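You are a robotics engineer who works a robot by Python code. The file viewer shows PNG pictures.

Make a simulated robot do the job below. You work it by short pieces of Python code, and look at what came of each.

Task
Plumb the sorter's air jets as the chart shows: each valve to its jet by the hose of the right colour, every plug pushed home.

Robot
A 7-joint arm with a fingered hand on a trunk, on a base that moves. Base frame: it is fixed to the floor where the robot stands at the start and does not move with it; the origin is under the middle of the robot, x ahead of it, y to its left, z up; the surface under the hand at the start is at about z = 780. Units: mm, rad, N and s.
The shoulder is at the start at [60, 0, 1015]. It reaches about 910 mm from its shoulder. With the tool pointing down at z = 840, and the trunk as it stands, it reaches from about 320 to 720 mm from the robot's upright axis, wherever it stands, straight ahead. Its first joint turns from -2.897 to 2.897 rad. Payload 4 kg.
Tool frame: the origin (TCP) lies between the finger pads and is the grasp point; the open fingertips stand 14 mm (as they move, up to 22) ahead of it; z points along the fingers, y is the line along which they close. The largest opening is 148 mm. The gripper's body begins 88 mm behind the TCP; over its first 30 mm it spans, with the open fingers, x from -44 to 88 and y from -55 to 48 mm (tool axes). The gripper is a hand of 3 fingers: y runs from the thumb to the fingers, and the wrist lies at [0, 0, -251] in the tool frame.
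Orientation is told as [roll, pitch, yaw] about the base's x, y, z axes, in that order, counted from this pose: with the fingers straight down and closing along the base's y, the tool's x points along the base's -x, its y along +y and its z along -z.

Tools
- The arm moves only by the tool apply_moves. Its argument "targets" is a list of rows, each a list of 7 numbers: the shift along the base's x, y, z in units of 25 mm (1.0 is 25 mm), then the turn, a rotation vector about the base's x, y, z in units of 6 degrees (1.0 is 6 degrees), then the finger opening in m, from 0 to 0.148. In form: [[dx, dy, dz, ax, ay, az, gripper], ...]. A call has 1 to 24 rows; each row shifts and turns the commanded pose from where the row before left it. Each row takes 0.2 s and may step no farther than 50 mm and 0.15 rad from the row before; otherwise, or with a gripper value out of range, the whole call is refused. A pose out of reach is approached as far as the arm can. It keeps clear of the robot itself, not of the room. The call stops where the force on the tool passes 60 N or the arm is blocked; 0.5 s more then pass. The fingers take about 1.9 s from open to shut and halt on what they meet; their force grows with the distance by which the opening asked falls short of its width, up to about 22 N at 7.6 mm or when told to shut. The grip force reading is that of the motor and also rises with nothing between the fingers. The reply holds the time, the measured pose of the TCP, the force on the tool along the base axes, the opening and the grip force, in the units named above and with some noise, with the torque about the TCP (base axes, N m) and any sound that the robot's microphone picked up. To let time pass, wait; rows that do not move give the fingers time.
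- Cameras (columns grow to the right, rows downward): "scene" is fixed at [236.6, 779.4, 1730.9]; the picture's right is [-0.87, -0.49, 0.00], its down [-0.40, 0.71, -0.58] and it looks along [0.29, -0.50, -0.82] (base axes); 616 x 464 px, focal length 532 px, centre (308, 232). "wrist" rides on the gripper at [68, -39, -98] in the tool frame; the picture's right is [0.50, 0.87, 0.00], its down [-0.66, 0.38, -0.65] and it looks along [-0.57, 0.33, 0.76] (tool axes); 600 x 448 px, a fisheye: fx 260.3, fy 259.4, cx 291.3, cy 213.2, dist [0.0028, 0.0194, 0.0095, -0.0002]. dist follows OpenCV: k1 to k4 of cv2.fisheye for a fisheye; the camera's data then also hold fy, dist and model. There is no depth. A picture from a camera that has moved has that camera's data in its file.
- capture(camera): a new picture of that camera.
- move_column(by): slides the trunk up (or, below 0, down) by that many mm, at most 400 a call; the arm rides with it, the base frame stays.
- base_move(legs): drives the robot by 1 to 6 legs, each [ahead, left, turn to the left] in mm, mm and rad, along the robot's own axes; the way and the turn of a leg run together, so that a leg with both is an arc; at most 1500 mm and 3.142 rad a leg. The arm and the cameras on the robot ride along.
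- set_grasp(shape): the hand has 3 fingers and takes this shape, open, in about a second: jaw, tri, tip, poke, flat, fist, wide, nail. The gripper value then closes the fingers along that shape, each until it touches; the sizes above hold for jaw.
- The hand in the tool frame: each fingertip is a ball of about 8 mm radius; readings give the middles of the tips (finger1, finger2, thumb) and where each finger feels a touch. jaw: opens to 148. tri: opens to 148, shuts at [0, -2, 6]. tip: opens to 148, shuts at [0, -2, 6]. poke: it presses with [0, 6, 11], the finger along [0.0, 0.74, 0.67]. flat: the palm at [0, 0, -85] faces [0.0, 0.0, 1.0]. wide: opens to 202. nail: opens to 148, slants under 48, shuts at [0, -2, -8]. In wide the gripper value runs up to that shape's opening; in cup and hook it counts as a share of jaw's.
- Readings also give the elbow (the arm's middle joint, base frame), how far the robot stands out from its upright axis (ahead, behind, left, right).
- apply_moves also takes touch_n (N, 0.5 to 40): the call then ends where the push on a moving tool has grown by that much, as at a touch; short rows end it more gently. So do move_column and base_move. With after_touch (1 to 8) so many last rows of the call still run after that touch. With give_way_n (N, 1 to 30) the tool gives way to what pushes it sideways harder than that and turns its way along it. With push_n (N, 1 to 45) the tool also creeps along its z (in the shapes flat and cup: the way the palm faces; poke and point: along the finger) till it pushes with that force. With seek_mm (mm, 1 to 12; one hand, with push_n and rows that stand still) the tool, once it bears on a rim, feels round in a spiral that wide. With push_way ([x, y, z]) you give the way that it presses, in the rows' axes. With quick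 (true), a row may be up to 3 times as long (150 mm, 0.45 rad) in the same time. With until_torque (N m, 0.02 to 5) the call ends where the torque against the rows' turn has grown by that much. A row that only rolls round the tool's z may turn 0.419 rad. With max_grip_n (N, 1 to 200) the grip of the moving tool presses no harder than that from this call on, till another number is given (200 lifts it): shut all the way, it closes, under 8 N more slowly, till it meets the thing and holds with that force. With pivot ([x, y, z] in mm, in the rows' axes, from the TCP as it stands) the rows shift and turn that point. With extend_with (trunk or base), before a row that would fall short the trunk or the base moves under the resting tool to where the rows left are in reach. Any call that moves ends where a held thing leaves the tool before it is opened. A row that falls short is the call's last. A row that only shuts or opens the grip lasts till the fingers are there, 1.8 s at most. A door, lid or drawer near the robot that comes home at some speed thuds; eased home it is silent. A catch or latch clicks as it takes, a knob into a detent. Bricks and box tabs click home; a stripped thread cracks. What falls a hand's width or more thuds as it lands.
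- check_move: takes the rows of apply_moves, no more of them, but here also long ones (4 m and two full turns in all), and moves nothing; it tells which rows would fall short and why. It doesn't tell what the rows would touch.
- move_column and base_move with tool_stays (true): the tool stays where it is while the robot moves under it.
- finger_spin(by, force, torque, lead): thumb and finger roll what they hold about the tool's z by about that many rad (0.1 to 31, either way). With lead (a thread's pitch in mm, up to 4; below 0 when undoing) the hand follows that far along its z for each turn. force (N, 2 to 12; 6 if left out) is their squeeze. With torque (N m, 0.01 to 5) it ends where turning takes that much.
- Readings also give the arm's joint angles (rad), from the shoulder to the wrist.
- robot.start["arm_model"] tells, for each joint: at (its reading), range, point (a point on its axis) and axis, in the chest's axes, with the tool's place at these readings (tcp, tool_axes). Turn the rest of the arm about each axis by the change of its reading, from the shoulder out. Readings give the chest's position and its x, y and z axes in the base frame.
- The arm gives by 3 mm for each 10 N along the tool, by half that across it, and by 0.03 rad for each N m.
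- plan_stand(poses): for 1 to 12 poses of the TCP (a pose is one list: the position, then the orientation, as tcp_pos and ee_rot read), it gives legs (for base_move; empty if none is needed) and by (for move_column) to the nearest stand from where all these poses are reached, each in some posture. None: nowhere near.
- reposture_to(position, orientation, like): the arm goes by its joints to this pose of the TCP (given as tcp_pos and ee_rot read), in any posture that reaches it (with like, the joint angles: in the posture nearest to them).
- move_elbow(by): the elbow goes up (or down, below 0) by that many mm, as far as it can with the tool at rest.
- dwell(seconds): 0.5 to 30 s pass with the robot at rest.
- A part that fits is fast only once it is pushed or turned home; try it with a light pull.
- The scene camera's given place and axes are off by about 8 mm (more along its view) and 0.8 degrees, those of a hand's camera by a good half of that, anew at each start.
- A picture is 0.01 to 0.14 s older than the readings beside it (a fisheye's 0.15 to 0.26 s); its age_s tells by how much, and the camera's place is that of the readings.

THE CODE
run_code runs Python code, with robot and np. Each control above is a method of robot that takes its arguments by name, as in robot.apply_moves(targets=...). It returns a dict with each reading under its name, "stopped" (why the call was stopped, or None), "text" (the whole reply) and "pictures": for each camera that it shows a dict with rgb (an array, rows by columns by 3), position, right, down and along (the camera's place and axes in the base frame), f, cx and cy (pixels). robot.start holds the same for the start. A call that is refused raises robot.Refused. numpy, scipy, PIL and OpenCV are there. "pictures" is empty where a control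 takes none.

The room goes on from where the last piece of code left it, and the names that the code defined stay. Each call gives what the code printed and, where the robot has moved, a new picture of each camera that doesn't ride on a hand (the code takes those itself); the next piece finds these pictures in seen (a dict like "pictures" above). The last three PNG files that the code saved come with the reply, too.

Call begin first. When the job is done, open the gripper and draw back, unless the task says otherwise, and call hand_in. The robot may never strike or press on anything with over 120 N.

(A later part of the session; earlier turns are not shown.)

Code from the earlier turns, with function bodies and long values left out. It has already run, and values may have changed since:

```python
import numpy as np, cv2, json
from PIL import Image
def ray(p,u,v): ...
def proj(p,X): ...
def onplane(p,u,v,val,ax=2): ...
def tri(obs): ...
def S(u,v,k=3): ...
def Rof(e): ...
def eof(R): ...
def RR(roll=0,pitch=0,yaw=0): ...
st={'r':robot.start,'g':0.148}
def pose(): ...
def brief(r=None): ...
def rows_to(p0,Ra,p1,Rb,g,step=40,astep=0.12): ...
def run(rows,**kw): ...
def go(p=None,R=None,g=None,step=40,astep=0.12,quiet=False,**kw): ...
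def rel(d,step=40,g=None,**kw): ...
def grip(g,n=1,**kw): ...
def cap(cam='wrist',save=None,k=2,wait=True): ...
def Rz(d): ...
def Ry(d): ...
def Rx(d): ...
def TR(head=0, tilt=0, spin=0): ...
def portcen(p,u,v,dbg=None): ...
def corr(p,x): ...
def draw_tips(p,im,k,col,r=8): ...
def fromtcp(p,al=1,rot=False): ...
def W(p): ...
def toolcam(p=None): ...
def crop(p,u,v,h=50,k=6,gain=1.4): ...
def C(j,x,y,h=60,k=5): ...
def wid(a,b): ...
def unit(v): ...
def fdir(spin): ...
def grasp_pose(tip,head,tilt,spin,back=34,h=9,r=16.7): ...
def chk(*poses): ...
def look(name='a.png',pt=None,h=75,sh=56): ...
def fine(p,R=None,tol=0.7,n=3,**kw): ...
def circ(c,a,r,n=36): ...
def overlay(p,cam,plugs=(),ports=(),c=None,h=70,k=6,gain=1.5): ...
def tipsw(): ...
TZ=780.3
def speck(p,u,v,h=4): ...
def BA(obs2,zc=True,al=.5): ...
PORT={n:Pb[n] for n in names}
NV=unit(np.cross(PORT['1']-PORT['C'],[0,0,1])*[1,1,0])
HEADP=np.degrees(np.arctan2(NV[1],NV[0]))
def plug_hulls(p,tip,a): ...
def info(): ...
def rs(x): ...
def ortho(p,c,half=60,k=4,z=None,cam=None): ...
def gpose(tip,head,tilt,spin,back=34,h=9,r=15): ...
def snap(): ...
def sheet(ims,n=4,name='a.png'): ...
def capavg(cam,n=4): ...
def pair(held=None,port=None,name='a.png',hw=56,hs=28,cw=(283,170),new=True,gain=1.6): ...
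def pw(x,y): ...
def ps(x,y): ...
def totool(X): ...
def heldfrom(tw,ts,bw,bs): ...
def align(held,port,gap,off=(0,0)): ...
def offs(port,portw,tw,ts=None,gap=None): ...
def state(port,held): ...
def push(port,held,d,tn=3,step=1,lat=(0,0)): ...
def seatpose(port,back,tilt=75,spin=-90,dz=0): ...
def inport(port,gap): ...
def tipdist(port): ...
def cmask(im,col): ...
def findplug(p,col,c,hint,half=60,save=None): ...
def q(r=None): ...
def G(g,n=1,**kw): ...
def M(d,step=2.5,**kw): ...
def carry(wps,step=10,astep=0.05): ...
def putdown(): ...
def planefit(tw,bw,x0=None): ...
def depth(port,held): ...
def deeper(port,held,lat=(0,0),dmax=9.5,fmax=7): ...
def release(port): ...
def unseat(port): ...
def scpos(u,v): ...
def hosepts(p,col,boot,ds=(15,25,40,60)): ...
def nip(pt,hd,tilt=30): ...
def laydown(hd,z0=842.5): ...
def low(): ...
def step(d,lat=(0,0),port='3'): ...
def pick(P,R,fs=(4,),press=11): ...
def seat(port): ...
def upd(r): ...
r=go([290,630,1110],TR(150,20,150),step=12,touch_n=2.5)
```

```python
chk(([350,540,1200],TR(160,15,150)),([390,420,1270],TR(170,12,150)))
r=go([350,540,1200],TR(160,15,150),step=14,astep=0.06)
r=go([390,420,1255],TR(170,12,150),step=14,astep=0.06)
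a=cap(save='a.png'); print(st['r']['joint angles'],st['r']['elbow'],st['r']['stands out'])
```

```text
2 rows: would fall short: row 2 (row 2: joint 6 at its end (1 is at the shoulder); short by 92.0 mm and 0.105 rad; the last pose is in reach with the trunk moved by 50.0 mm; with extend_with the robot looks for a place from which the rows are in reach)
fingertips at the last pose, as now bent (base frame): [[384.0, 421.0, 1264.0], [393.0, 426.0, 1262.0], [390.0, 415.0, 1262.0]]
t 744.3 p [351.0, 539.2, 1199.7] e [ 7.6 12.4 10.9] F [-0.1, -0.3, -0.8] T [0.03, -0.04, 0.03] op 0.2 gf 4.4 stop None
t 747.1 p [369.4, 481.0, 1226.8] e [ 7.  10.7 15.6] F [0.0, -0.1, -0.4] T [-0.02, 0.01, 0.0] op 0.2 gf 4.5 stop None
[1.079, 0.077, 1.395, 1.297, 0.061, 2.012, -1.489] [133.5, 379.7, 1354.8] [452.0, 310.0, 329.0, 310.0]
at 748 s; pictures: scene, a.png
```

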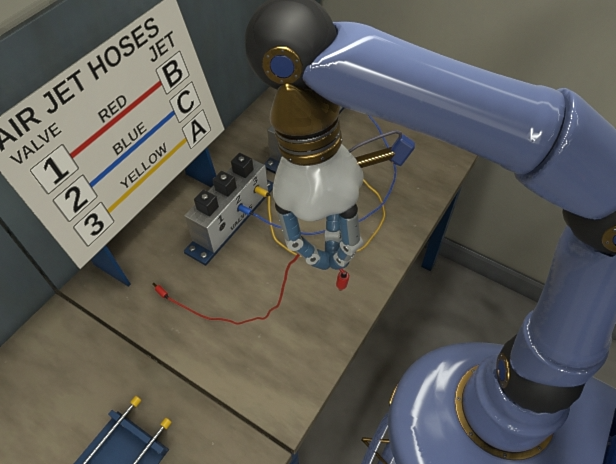

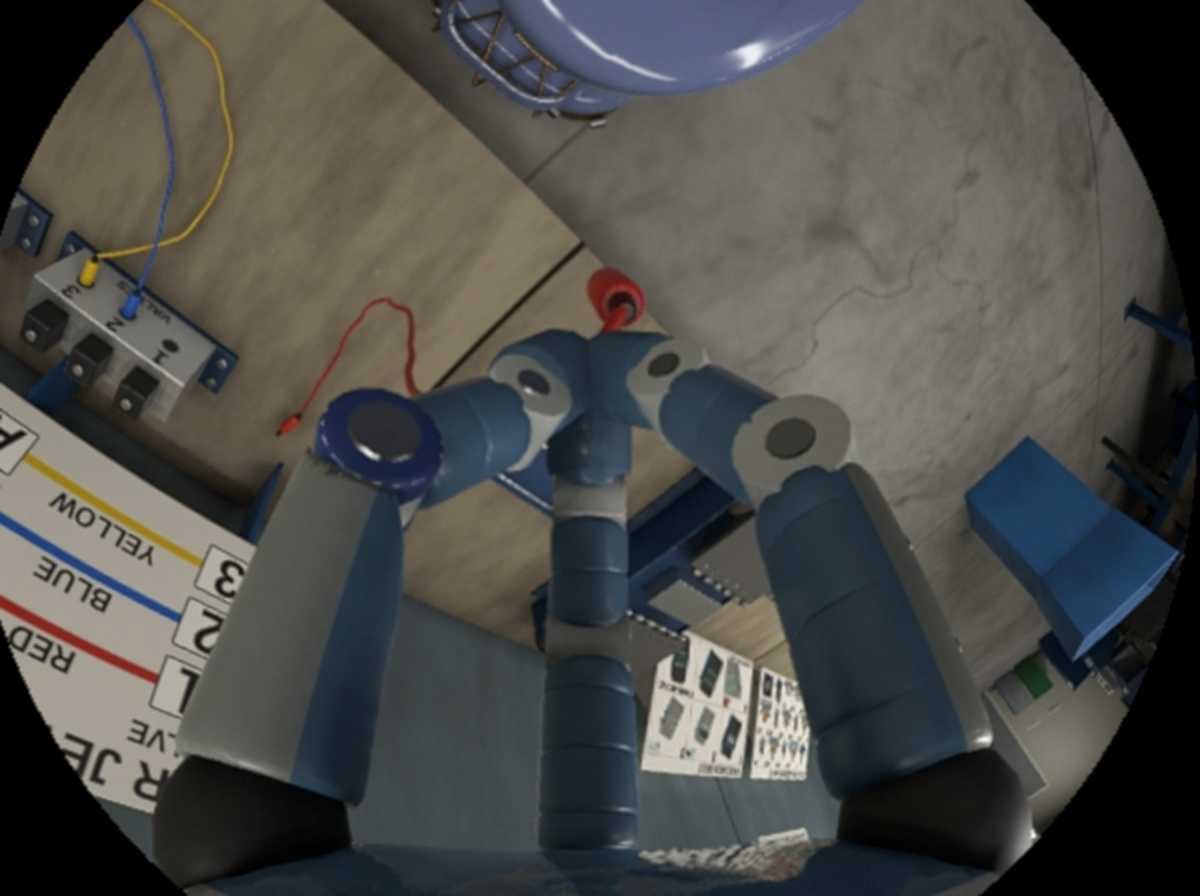

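```python
print(st['r']['trunk travel left (down, up)'],st['r']['chest position'])
r=upd(robot.move_column(by=90)); brief(r)
b=cap('scene'); 
def redpts(b,thr=1.9):
    im=b['rgb'].astype(float); m=(im[...,0]>thr*im[...,1])&(im[...,0]>thr*im[...,2])&(im[...,0]>80)
    return m
r=upd(robot.move_column(by=70)); brief(r)
a=cap(save='a.png'); b=cap('scene',save='b.png',wait=False)
```

```text
[-454.0, 136.0] [25.6, 389.5, 1017.7]
t 753.1 p [368.9, 479.9, 1317.0] e [ 7.  10.7 15.6] F [0.4, 0.1, 0.0] T [0.0, 0.03, -0.03] op 0.2 gf 4.4 stop None
t 755.7 p [369.2, 480.8, 1362.9] e [ 6.9 10.8 15.6] F [0.2, 0.6, -0.7] T [0.01, 0.0, 0.02] op 0.2 gf 3.7 stop None
at 758 s; pictures: scene, a.png, b.png
```

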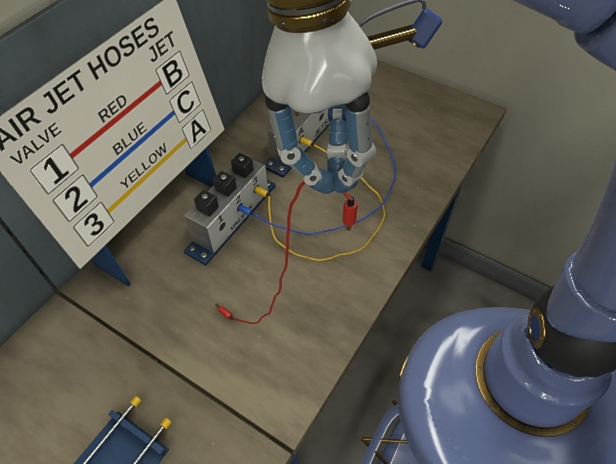

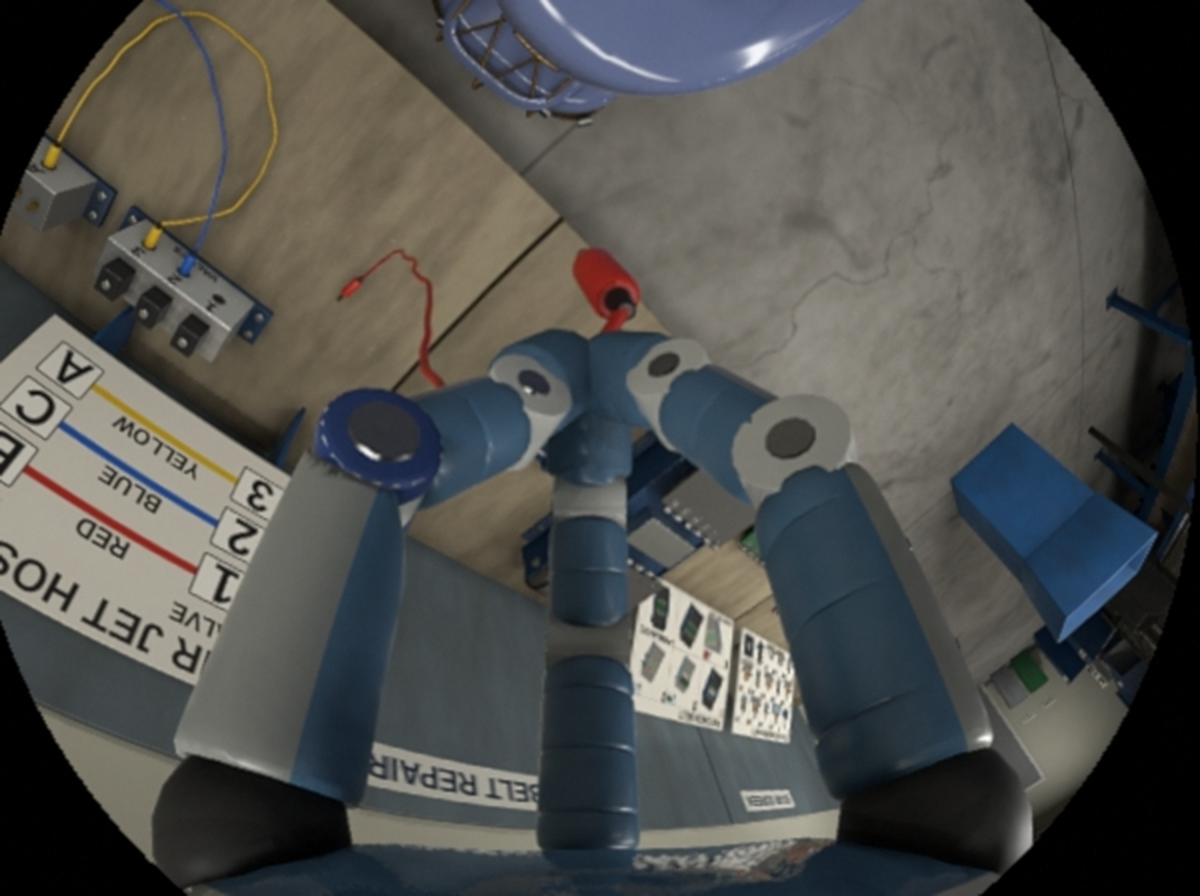

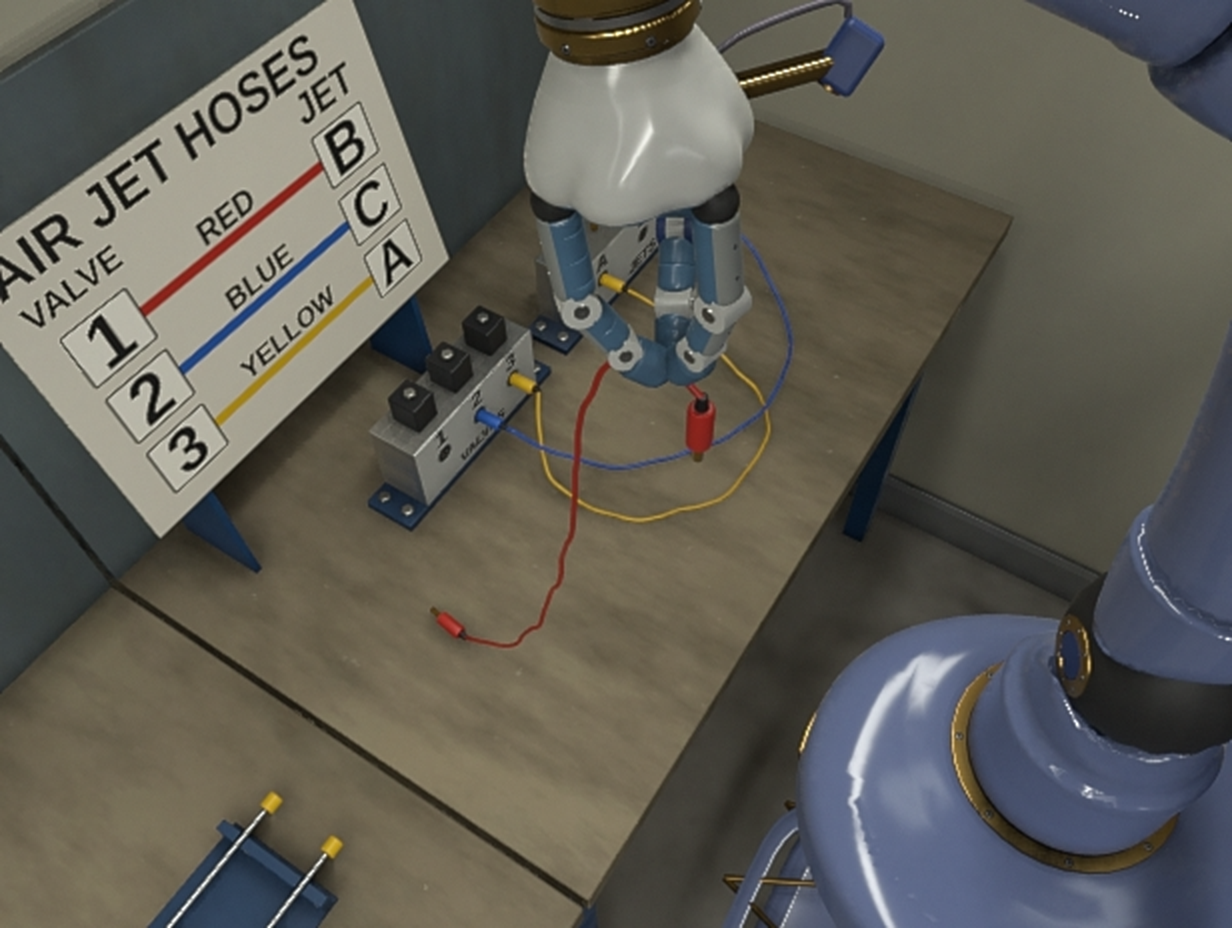

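```python
r=upd(robot.move_column(by=-136)); brief(r)
r=go([410,440,1170],TR(180,12,150),step=14,astep=0.06)
r=upd(robot.base_move(legs=[[-12,-195,0]])); brief(r); print(r['robot x, y, heading'])
p,R=pose()
r=go([440,220,1090],TR(200,12,150),step=14,astep=0.06)
r=upd(robot.base_move(legs=[[-12,-195,0]])); brief(r); print(r['robot x, y, heading'])
a=cap(save='a.png'); b=cap('scene',save='b.png',wait=False); print(st['r']['joint angles'],st['r']['elbow'],st['r']['stands out'])
```

```text
t 760.8 p [371.0, 480.7, 1228.0] e [ 6.9 10.6 15.6] F [-0.1, -0.8, -0.1] T [0.0, -0.01, 0.0] op 0.2 gf 3.9 stop None
t 762.8 p [409.6, 440.6, 1168.5] e [ 6.2 10.2 30.5] F [-0.5, -0.6, -0.1] T [-0.02, 0.0, 0.01] op 0.2 gf 4.6 stop None
t 765.2 p [396.5, 246.0, 1169.4] e [ 6.1 10.2 30.7] F [-0.5, 0.3, 0.1] T [0.0, 0.02, 0.02] op 0.2 gf 4.4 stop None
[14.8, 191.9, 0.004]
t 767.3 p [439.2, 218.8, 1090.0] e [ 6.3 10.6 50.4] F [-0.4, 0.4, 0.2] T [0.02, -0.02, 0.0] op 0.2 gf 4.1 stop None
t 769.6 p [428.0, 23.1, 1089.9] e [ 6.2 10.7 50.4] F [0.0, 0.2, 0.0] T [0.02, 0.0, 0.01] op 0.2 gf 5.3 stop None
[6.1, -1.7, -0.002]
[0.885, 0.424, 1.344, 1.539, -0.387, 1.719, -1.969] [182.1, -91.7, 1322.4] [534.0, 314.0, 329.0, 278.0]
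at 772 s; pictures: scene, a.png, b.png
```

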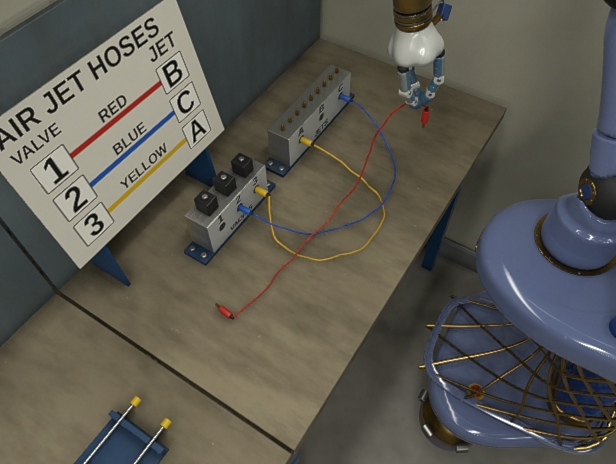

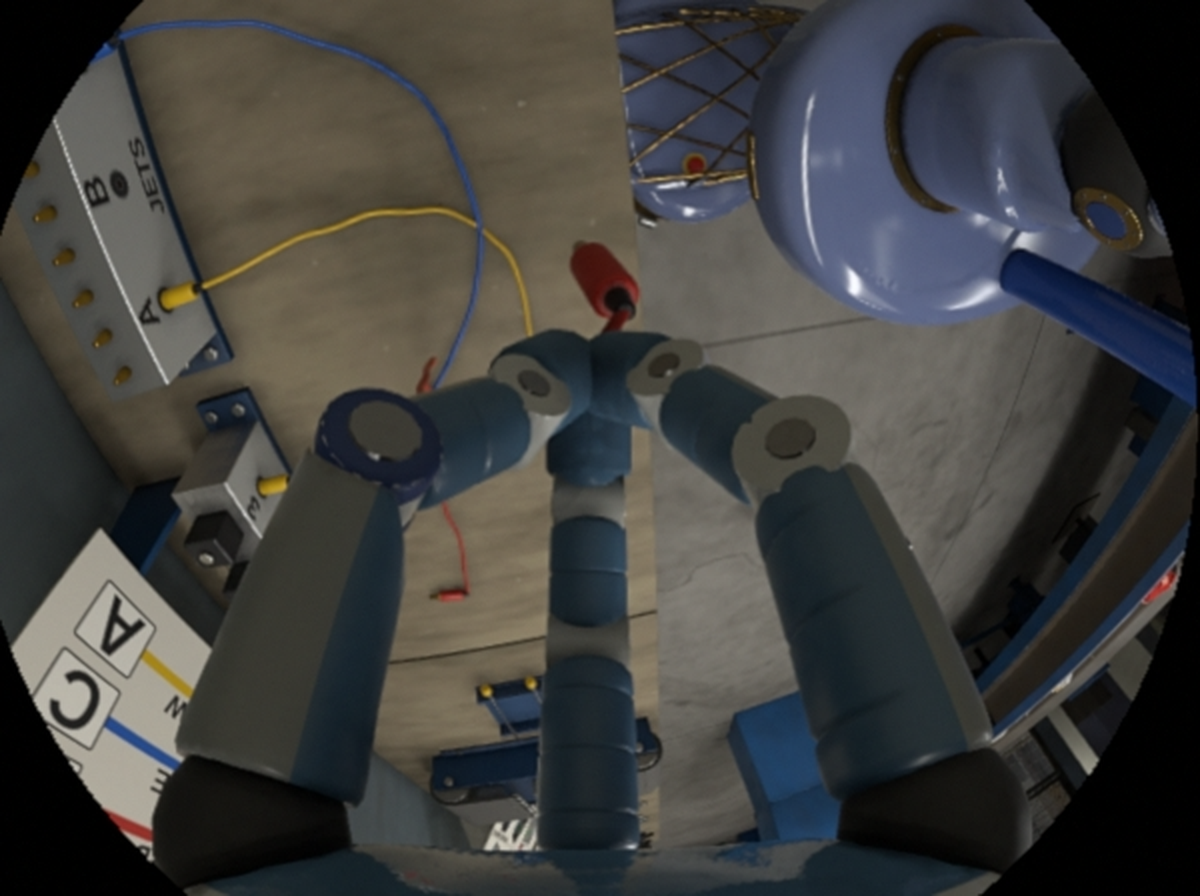

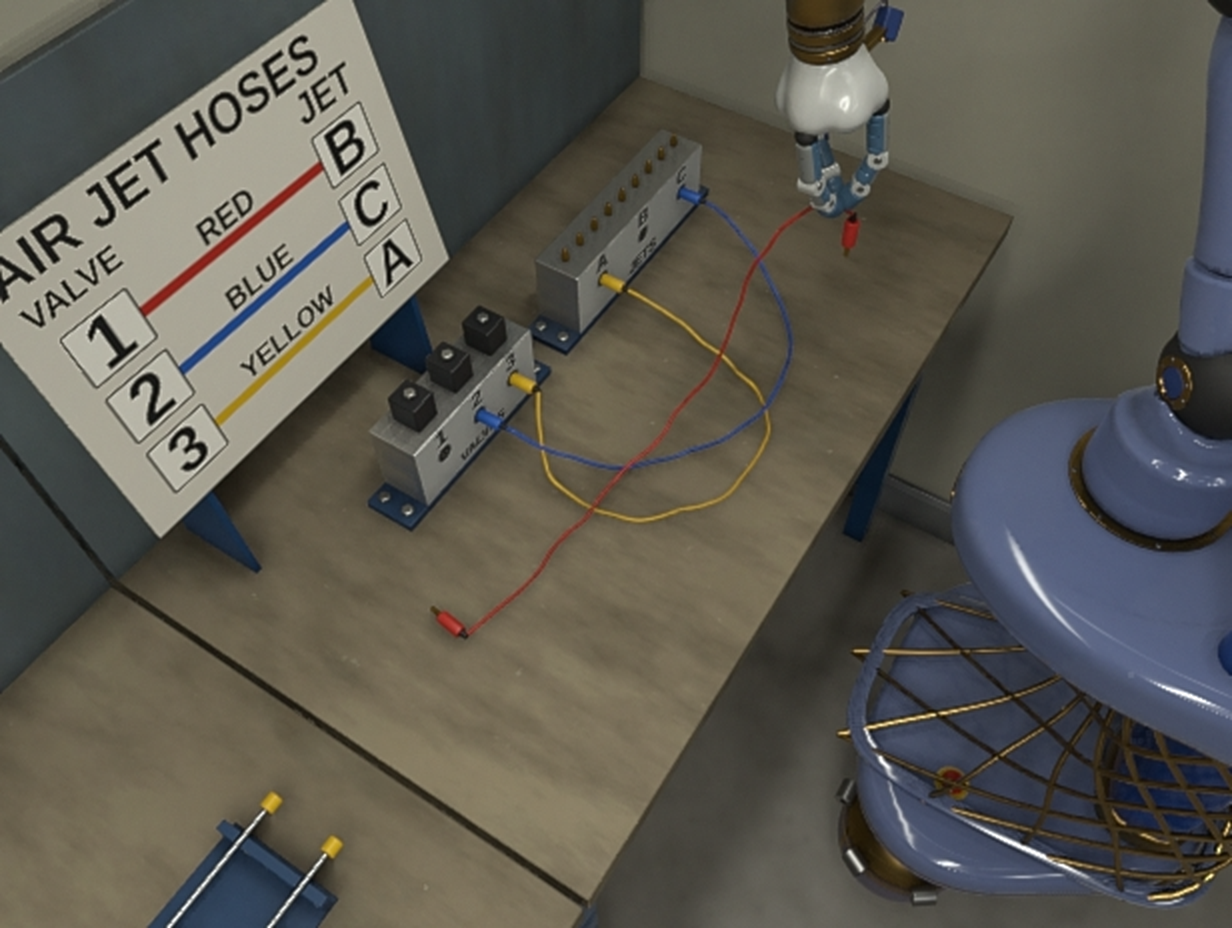

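```python
ia,_=ortho(a,[560,-40],200,2,z=TZ+2); ib,_=ortho(b,[560,-40],200,2,z=TZ+2)
def grid(im,c,half,k,stp=50):
    im=cv2.convertScaleAbs(im,alpha=1.4).copy()
    for x in np.arange(np.ceil((c[0]-half)/stp)*stp,c[0]+half,stp):
        v=int((c[0]-x+half)*k); cv2.line(im,(0,v),(im.shape[1],v),(255,255,255),1); cv2.putText(im,'%d'%x,(2,v-2),0,.45,(255,255,0),1)
    for y in np.arange(np.ceil((c[1]-half)/stp)*stp,c[1]+half,stp):
        u=int((c[1]-y+half)*k); cv2.line(im,(u,0),(u,im.shape[0]),(255,255,255),1); cv2.putText(im,'%d'%y,(u+2,im.shape[0]-4),0,.45,(255,255,0),1)
    return im
Image.fromarray(np.hstack([grid(ia,[560,-40],200,2),grid(ib,[560,-40],200,2)])).save('a.png')
chk(([420,0,950],TR(225,15,150)),([450,-50,880],TR(240,20,150)),([560,-80,860],TR(245,20,150)))
```

```text
3 rows: every row is in reach
fingertips at the last pose, as now bent (base frame): [[557.0, -86.0, 855.0], [555.0, -77.0, 852.0], [564.0, -82.0, 853.0]]
at 774 s; pictures: scene, a.png
```

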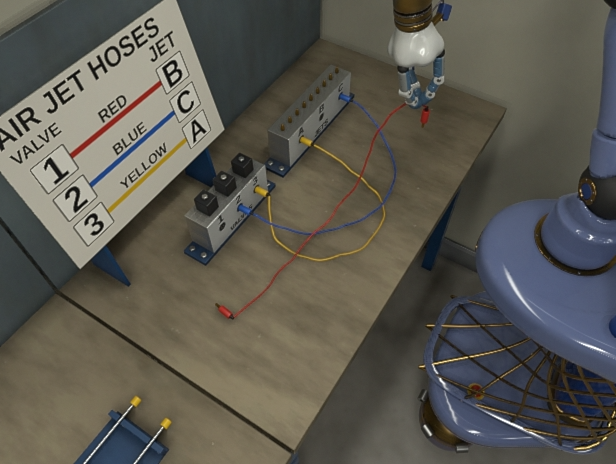

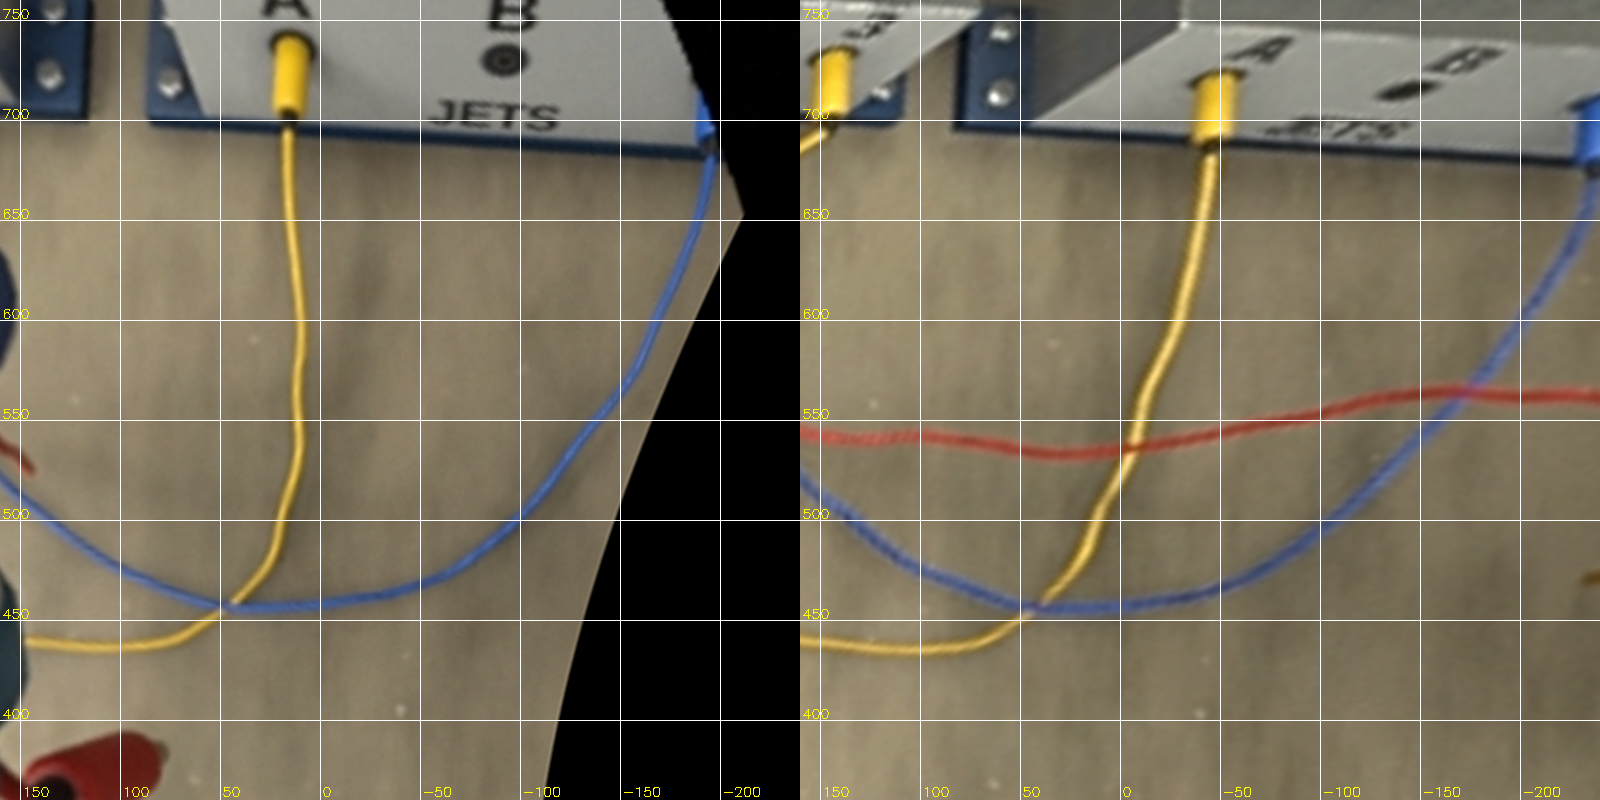

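```python
go([400,10,960],TR(225,12,150),step=14,astep=0.06)
go([420,-40,890],TR(240,12,150),step=12,astep=0.06)
go([520,-70,880],TR(248,12,150),step=12,astep=0.06)
print(st['r']['joint angles'],st['r']['elbow'])
a=cap(save='a.png'); b=cap('scene',save='b.png',wait=False)
```

```text
t 775.9 p [400.5, 10.4, 960.4] e [ 6.1 10.1 75.4] F [-0.4, -0.5, 0.0] T [0.0, -0.03, 0.03] op 0.2 gf 3.9 stop None
t 778.2 p [419.9, -39.3, 888.5] e [ 6.  10.5 90.7] F [-0.7, 0.5, -1.1] T [0.03, -0.02, 0.03] op 0.2 gf 4.4 stop None
t 780.8 p [520.0, -70.3, 879.3] e [ 6.2 10.4 98.4] F [0.1, -0.1, 0.2] T [0.03, -0.02, -0.02] op 0.2 gf 4.3 stop None
[0.805, 0.848, 1.145, 1.705, -0.958, 1.342, -2.66] [269.8, -170.4, 1229.9]
at 783 s; pictures: scene, a.png, b.png
```

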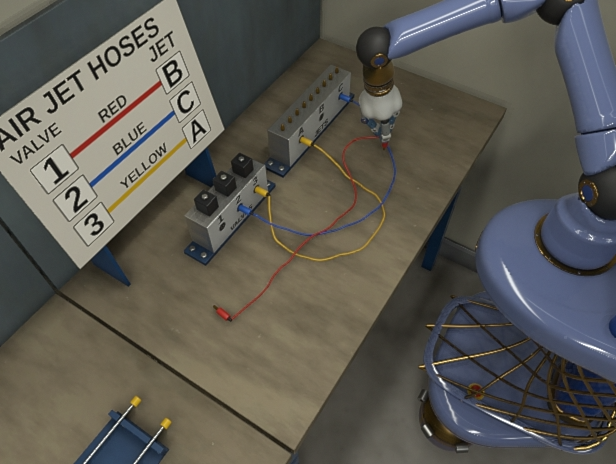

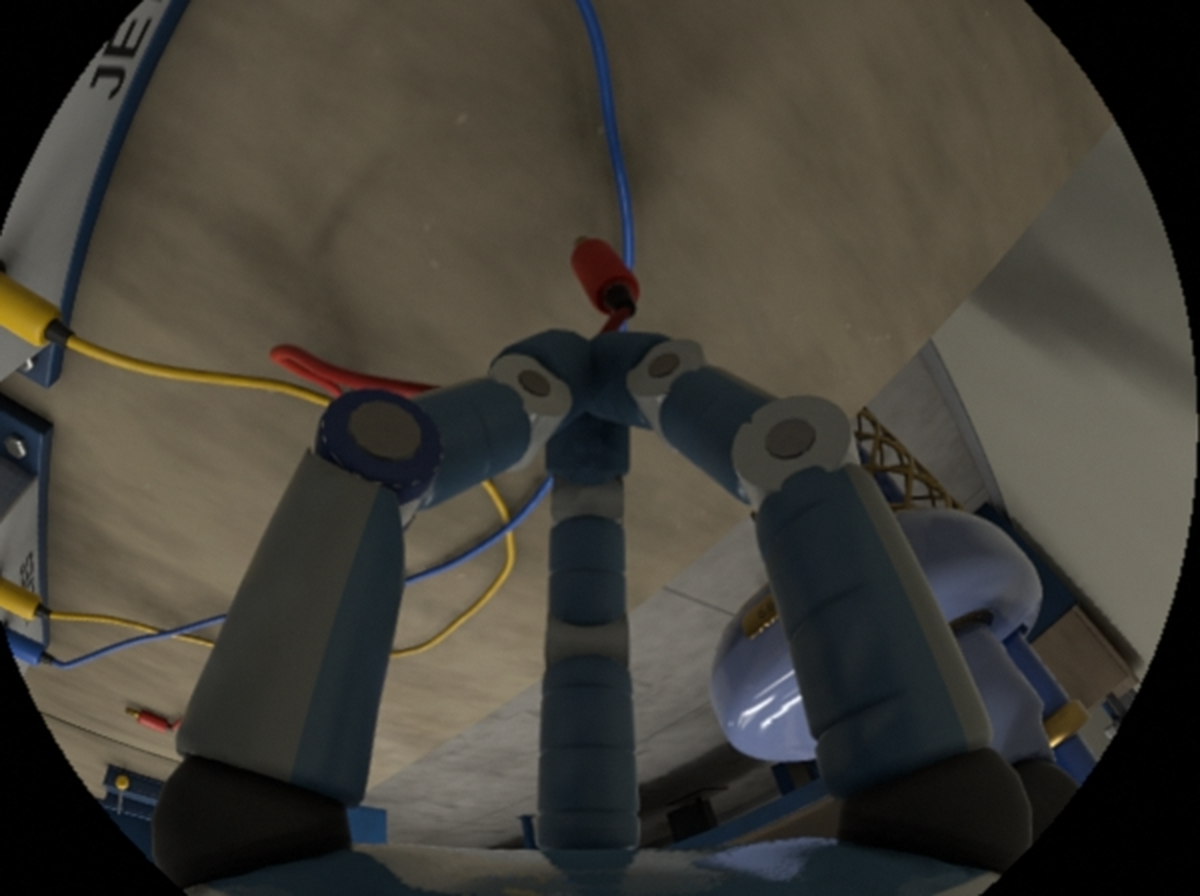

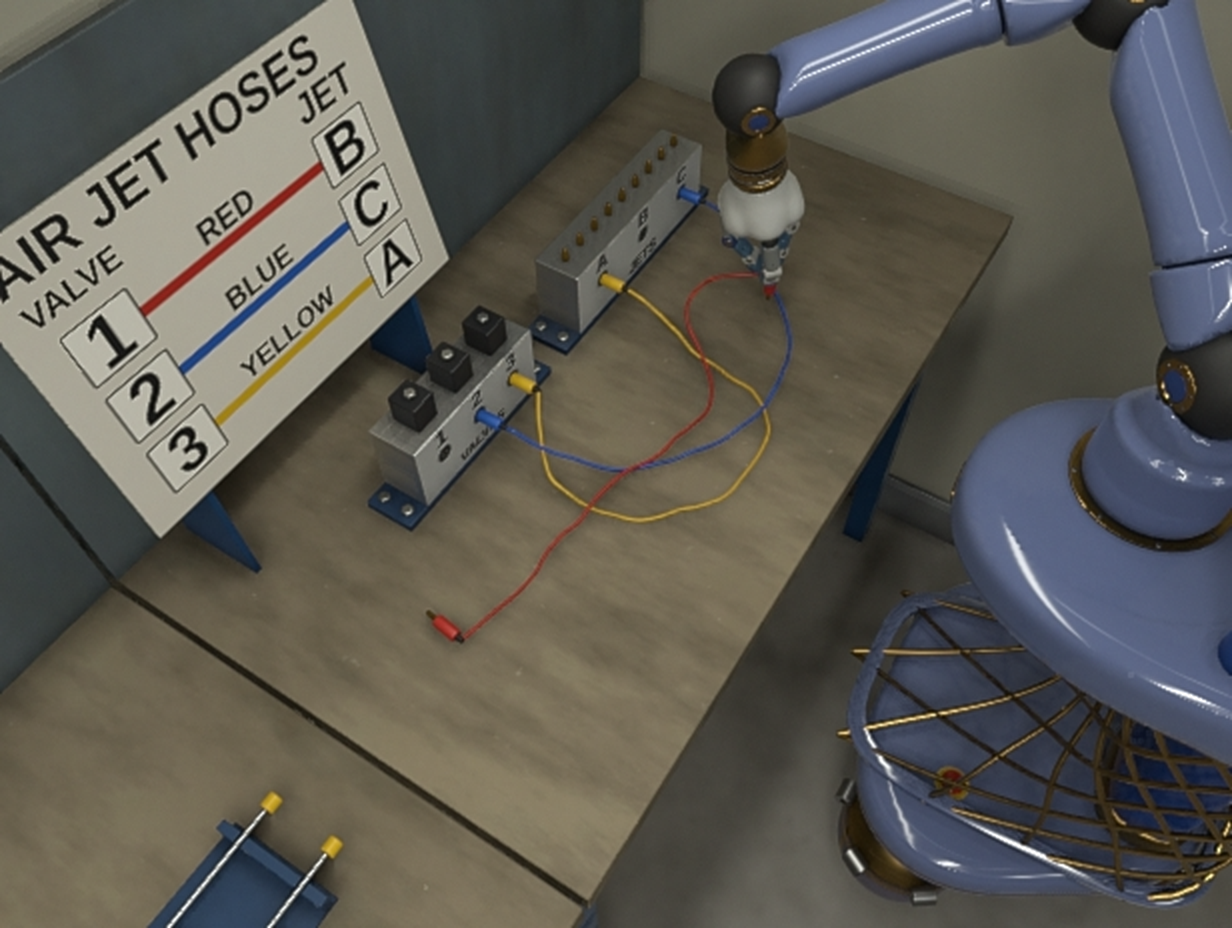

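```python
go([480,-185,870],TR(248,15,150),step=10,astep=0.06)
print(st['r']['joint angles'],st['r']['elbow'])
a,b=look()
```

```text
t 786.7 p [478.1, -184.0, 871.7] e [ 7.7 12.8 99.1] F [-0.1, -0.4, -0.4] T [-0.02, -0.01, -0.01] op 0.2 gf 4.6 stop None
[1.068, 0.819, 1.141, 1.794, -1.031, 1.295, -2.84] [215.1, -207.9, 1236.4]
shots 206 207
at 788 s; pictures: scene, a.png
```

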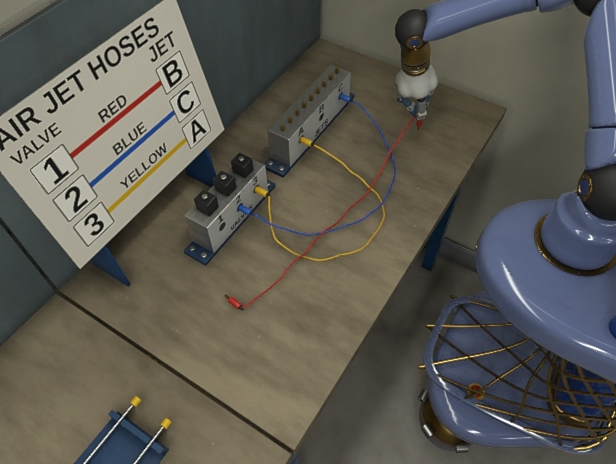

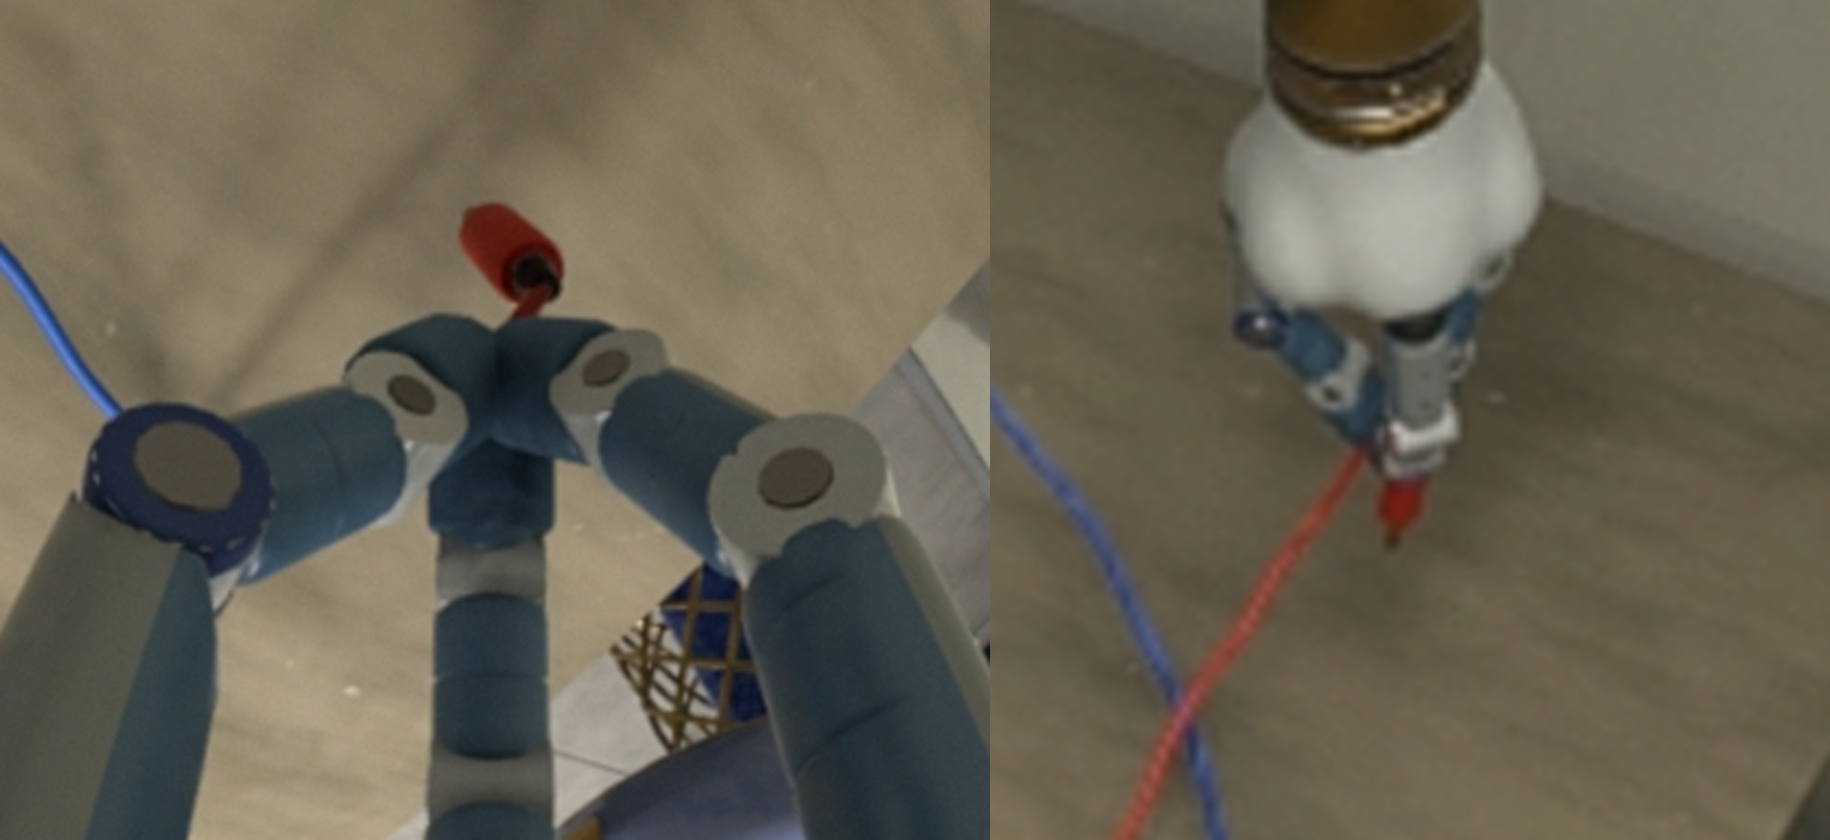

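```python
laydown(-80,z0=843)
ims=[snap()]
M([0,0,-5],step=1.2,touch_n=2.0); ims.append(snap())
G(0.012,n=2); ims.append(snap()); G(0.024); M([0,0,15],step=4); M([0,0,35],step=8); ims.append(snap()); sheet(ims)
print(st['r']['joint angles'])
```

```text
p [479.5, -185.1, 842.6] F [0.6, 0.3, 0.3] op 0.2 gf 4.7 tips [[4.5, 3.4, 6.6], [-6.1, 4.6, 7.8], [0.1, -4.5, 6.9]] touch-tip None None
 p [470.1, -135.5, 800.9] F [-0.8, -0.8, 0.9] op 0.2 gf 4.6 tips [[4.5, 3.4, 6.6], [-6.1, 4.6, 7.8], [0.1, -4.5, 6.9]] touch-tip None None
STOPPED stopped in row 5: the force on the tool changed by as much as was asked; the commanded pose now lies on the row's line, as far along as the tool got
 p [471.5, -138.5, 798.8] F [0.5, 0.1, 1.7] op 0.2 gf 5.5 tips [[4.5, 3.4, 6.6], [-6.2, 5.3, 7.8], [0.0, -3.7, 7.2]] touch-tip None stopped in row 5: the force on the tool chang
 p [471.4, -138.6, 798.4] F [0.3, 0.6, -0.3] op 13.4 gf 0.0 tips [[12.3, 6.5, 5.5], [-12.2, 6.9, 5.4], [-0.4, -13.3, 6.3]] touch-tip None None
 p [471.3, -138.6, 798.6] F [-0.8, 0.2, 1.2] op 24.8 gf 0.1 tips [[16.7, 9.3, 5.3], [-16.9, 10.2, 5.9], [0.4, -19.7, 4.6]] touch-tip [None, None, [-5.8, -1.9, 10.4]] None
 p [471.8, -136.7, 812.9] F [0.4, -0.9, 0.0] op 23.8 gf 0.0 tips [[17.5, 10.3, 5.2], [-16.9, 10.2, 5.9], [-0.7, -19.3, 6.1]] touch-tip None None
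 p [471.8, -137.9, 848.6] F [0.0, 0.0, 0.6] op 23.8 gf 0.1 tips [[17.5, 10.3, 5.2], [-16.9, 10.2, 5.9], [-0.7, -19.3, 6.1]] touch-tip None None
[0.984, 0.817, 1.117, 1.89, -1.04, 1.239, -2.691]
at 803 s; pictures: scene, a.png
```

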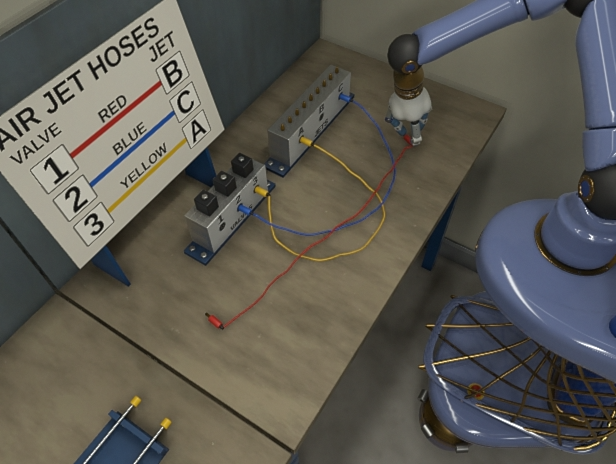

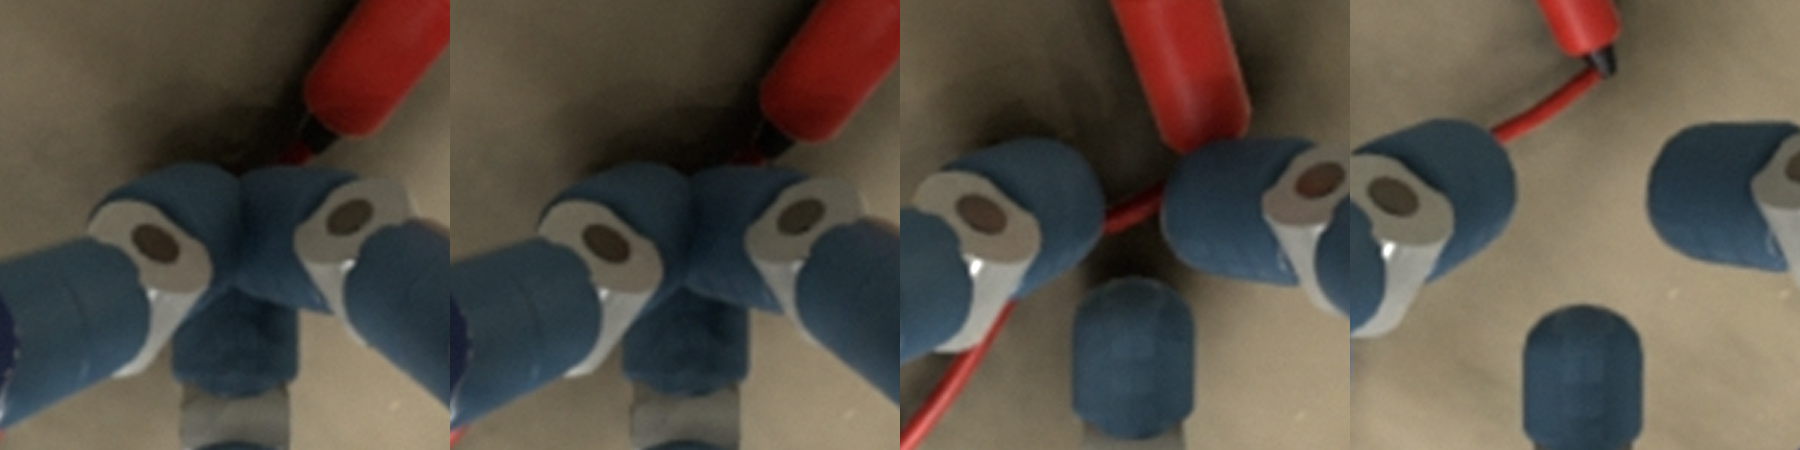

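```python
G(0.06)
go([465,-150,870],TR(-65,30,-90),step=12,astep=0.09)
go([465,-155,843],TR(-65,33,-90),step=10,astep=0.09)
print(st['r']['joint angles'],st['r']['elbow'])
a=cap(save='b.png'); tip,ax,head=findplug(a,'r',[475,-180],-60,save='a.png'); print(tip,head)
```

```text
p [471.8, -137.9, 848.9] F [0.1, 0.0, 0.0] op 60.8 gf 0.1 tips [[32.9, 18.6, 5.4], [-31.7, 19.0, 6.4], [0.7, -38.0, 6.1]] touch-tip None None
t 807.2 p [465.2, -149.9, 869.8] e [-30.3  -0.1  25.2] F [-0.8, 0.4, -1.0] T [0.01, -0.01, 0.02] op 60.8 gf 0.1 stop None
t 808.3 p [463.9, -155.3, 841.6] e [-32.9   0.2  24.7] F [0.3, 0.7, 0.1] T [0.0, 0.04, -0.01] op 60.8 gf 0.1 stop None
[0.81, 0.534, 0.84, 2.257, -1.475, 0.881, -0.866] [215.0, -121.3, 1295.1]
plug tip [ 508.8 -183.9  786.9] head -28.1 edge off 0.22
[ 508.8 -183.9  786.9] -28.146085348068528
at 809 s; pictures: scene, b.png, a.png
```

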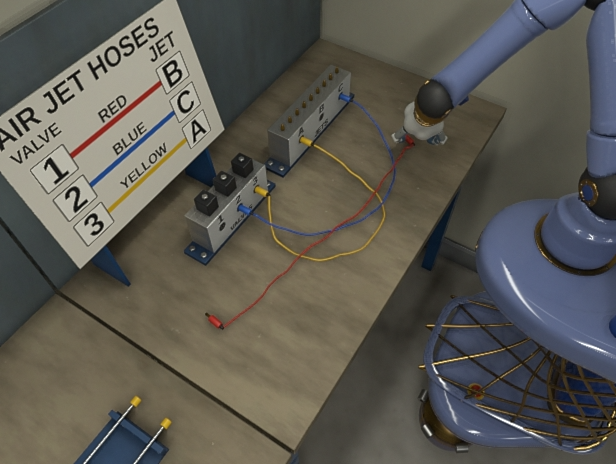

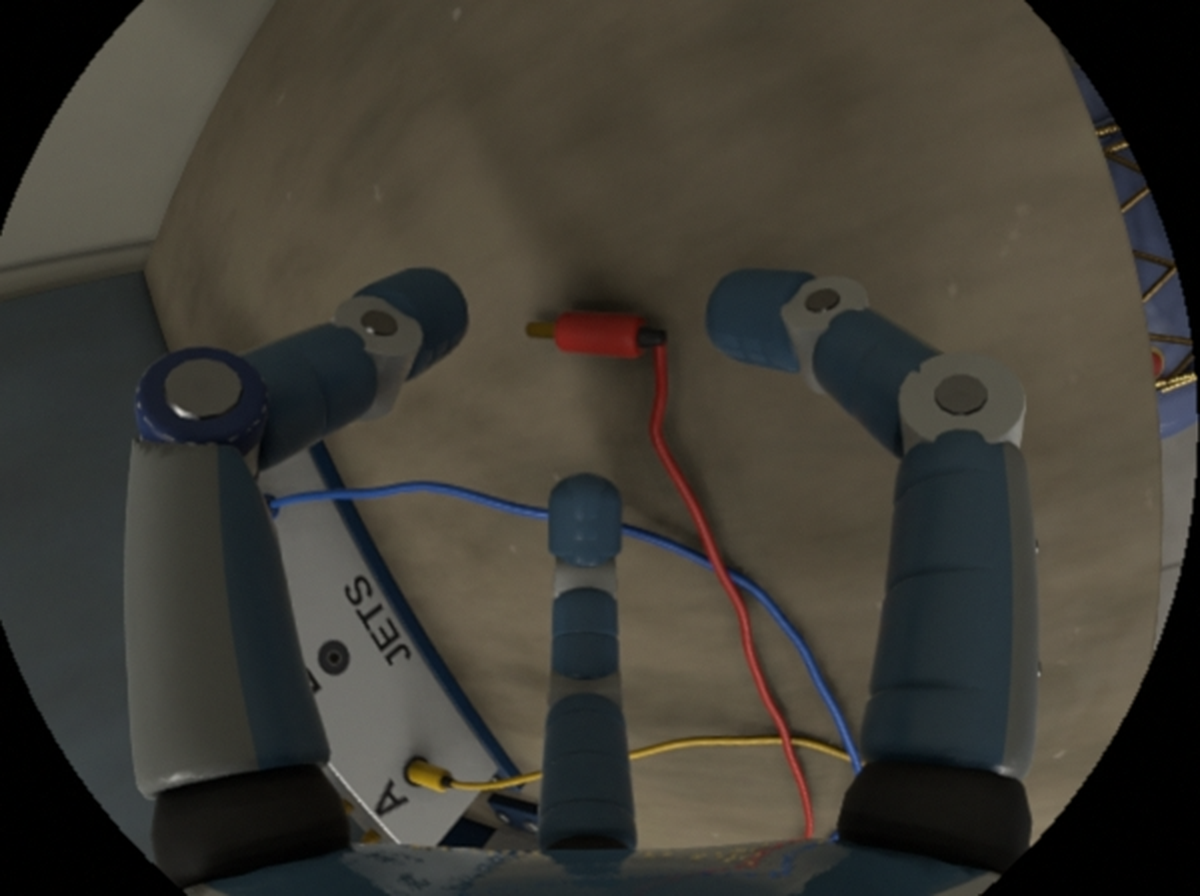

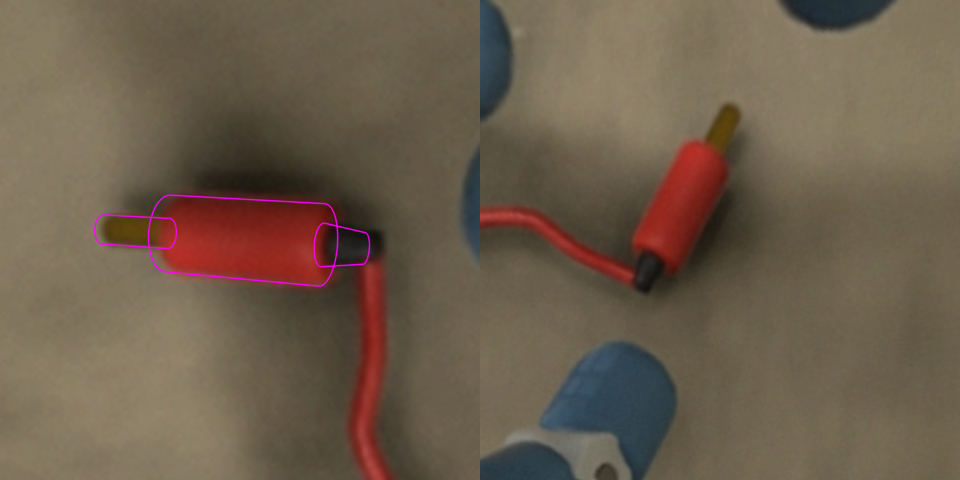

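```python
tip=np.array([507.5,-183.2,786.9]); head=-29
P,R=gpose(tip,head,50,-90,back=33.5); chk((P+[0,0,22],R),(P,R),(PORT['B']-NV*54+[0,0,9],TR(HEADP,50,-90)))
```

```text
5 rows: every row is in reach
fingertips at the last pose, as now bent (base frame): [[621.0, -115.0, 834.0], [625.0, -49.0, 834.0], [659.0, -84.0, 878.0]]
at 809 s; pictures: scene
```

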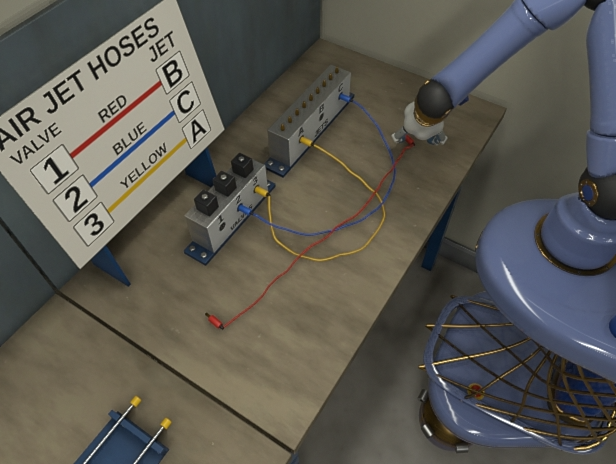

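```python
G(0.034); go(P+[0,0,26],R,step=10,astep=0.08); print(st['r']['joint angles'],st['r']['elbow'])
a=cap(); t2,ax2,h2=findplug(a,'r',[486,-171],-29,half=40,save='b.png')
```

```text
p [464.0, -155.4, 841.8] F [-0.5, 0.0, 0.4] op 34.4 gf 0.1 tips [[21.7, 12.9, 4.7], [-21.5, 11.9, 6.0], [0.0, -24.7, 6.0]] touch-tip None None
t 812.3 p [479.4, -167.3, 824.4] e [-49.8   0.   61.2] F [0.1, -0.4, -0.1] T [-0.03, -0.05, 0.02] op 33.7 gf 0.0 stop None
[0.995, 0.627, 0.757, 2.555, -2.651, 0.909, -0.548] [200.9, -172.8, 1274.3]
plug tip [ 457.1 -159.9  786.9] head 165.8 edge off -3.56
flipped [ 511.6 -173.7  786.9] -14.210238303924148
at 813 s; pictures: scene, b.png
```

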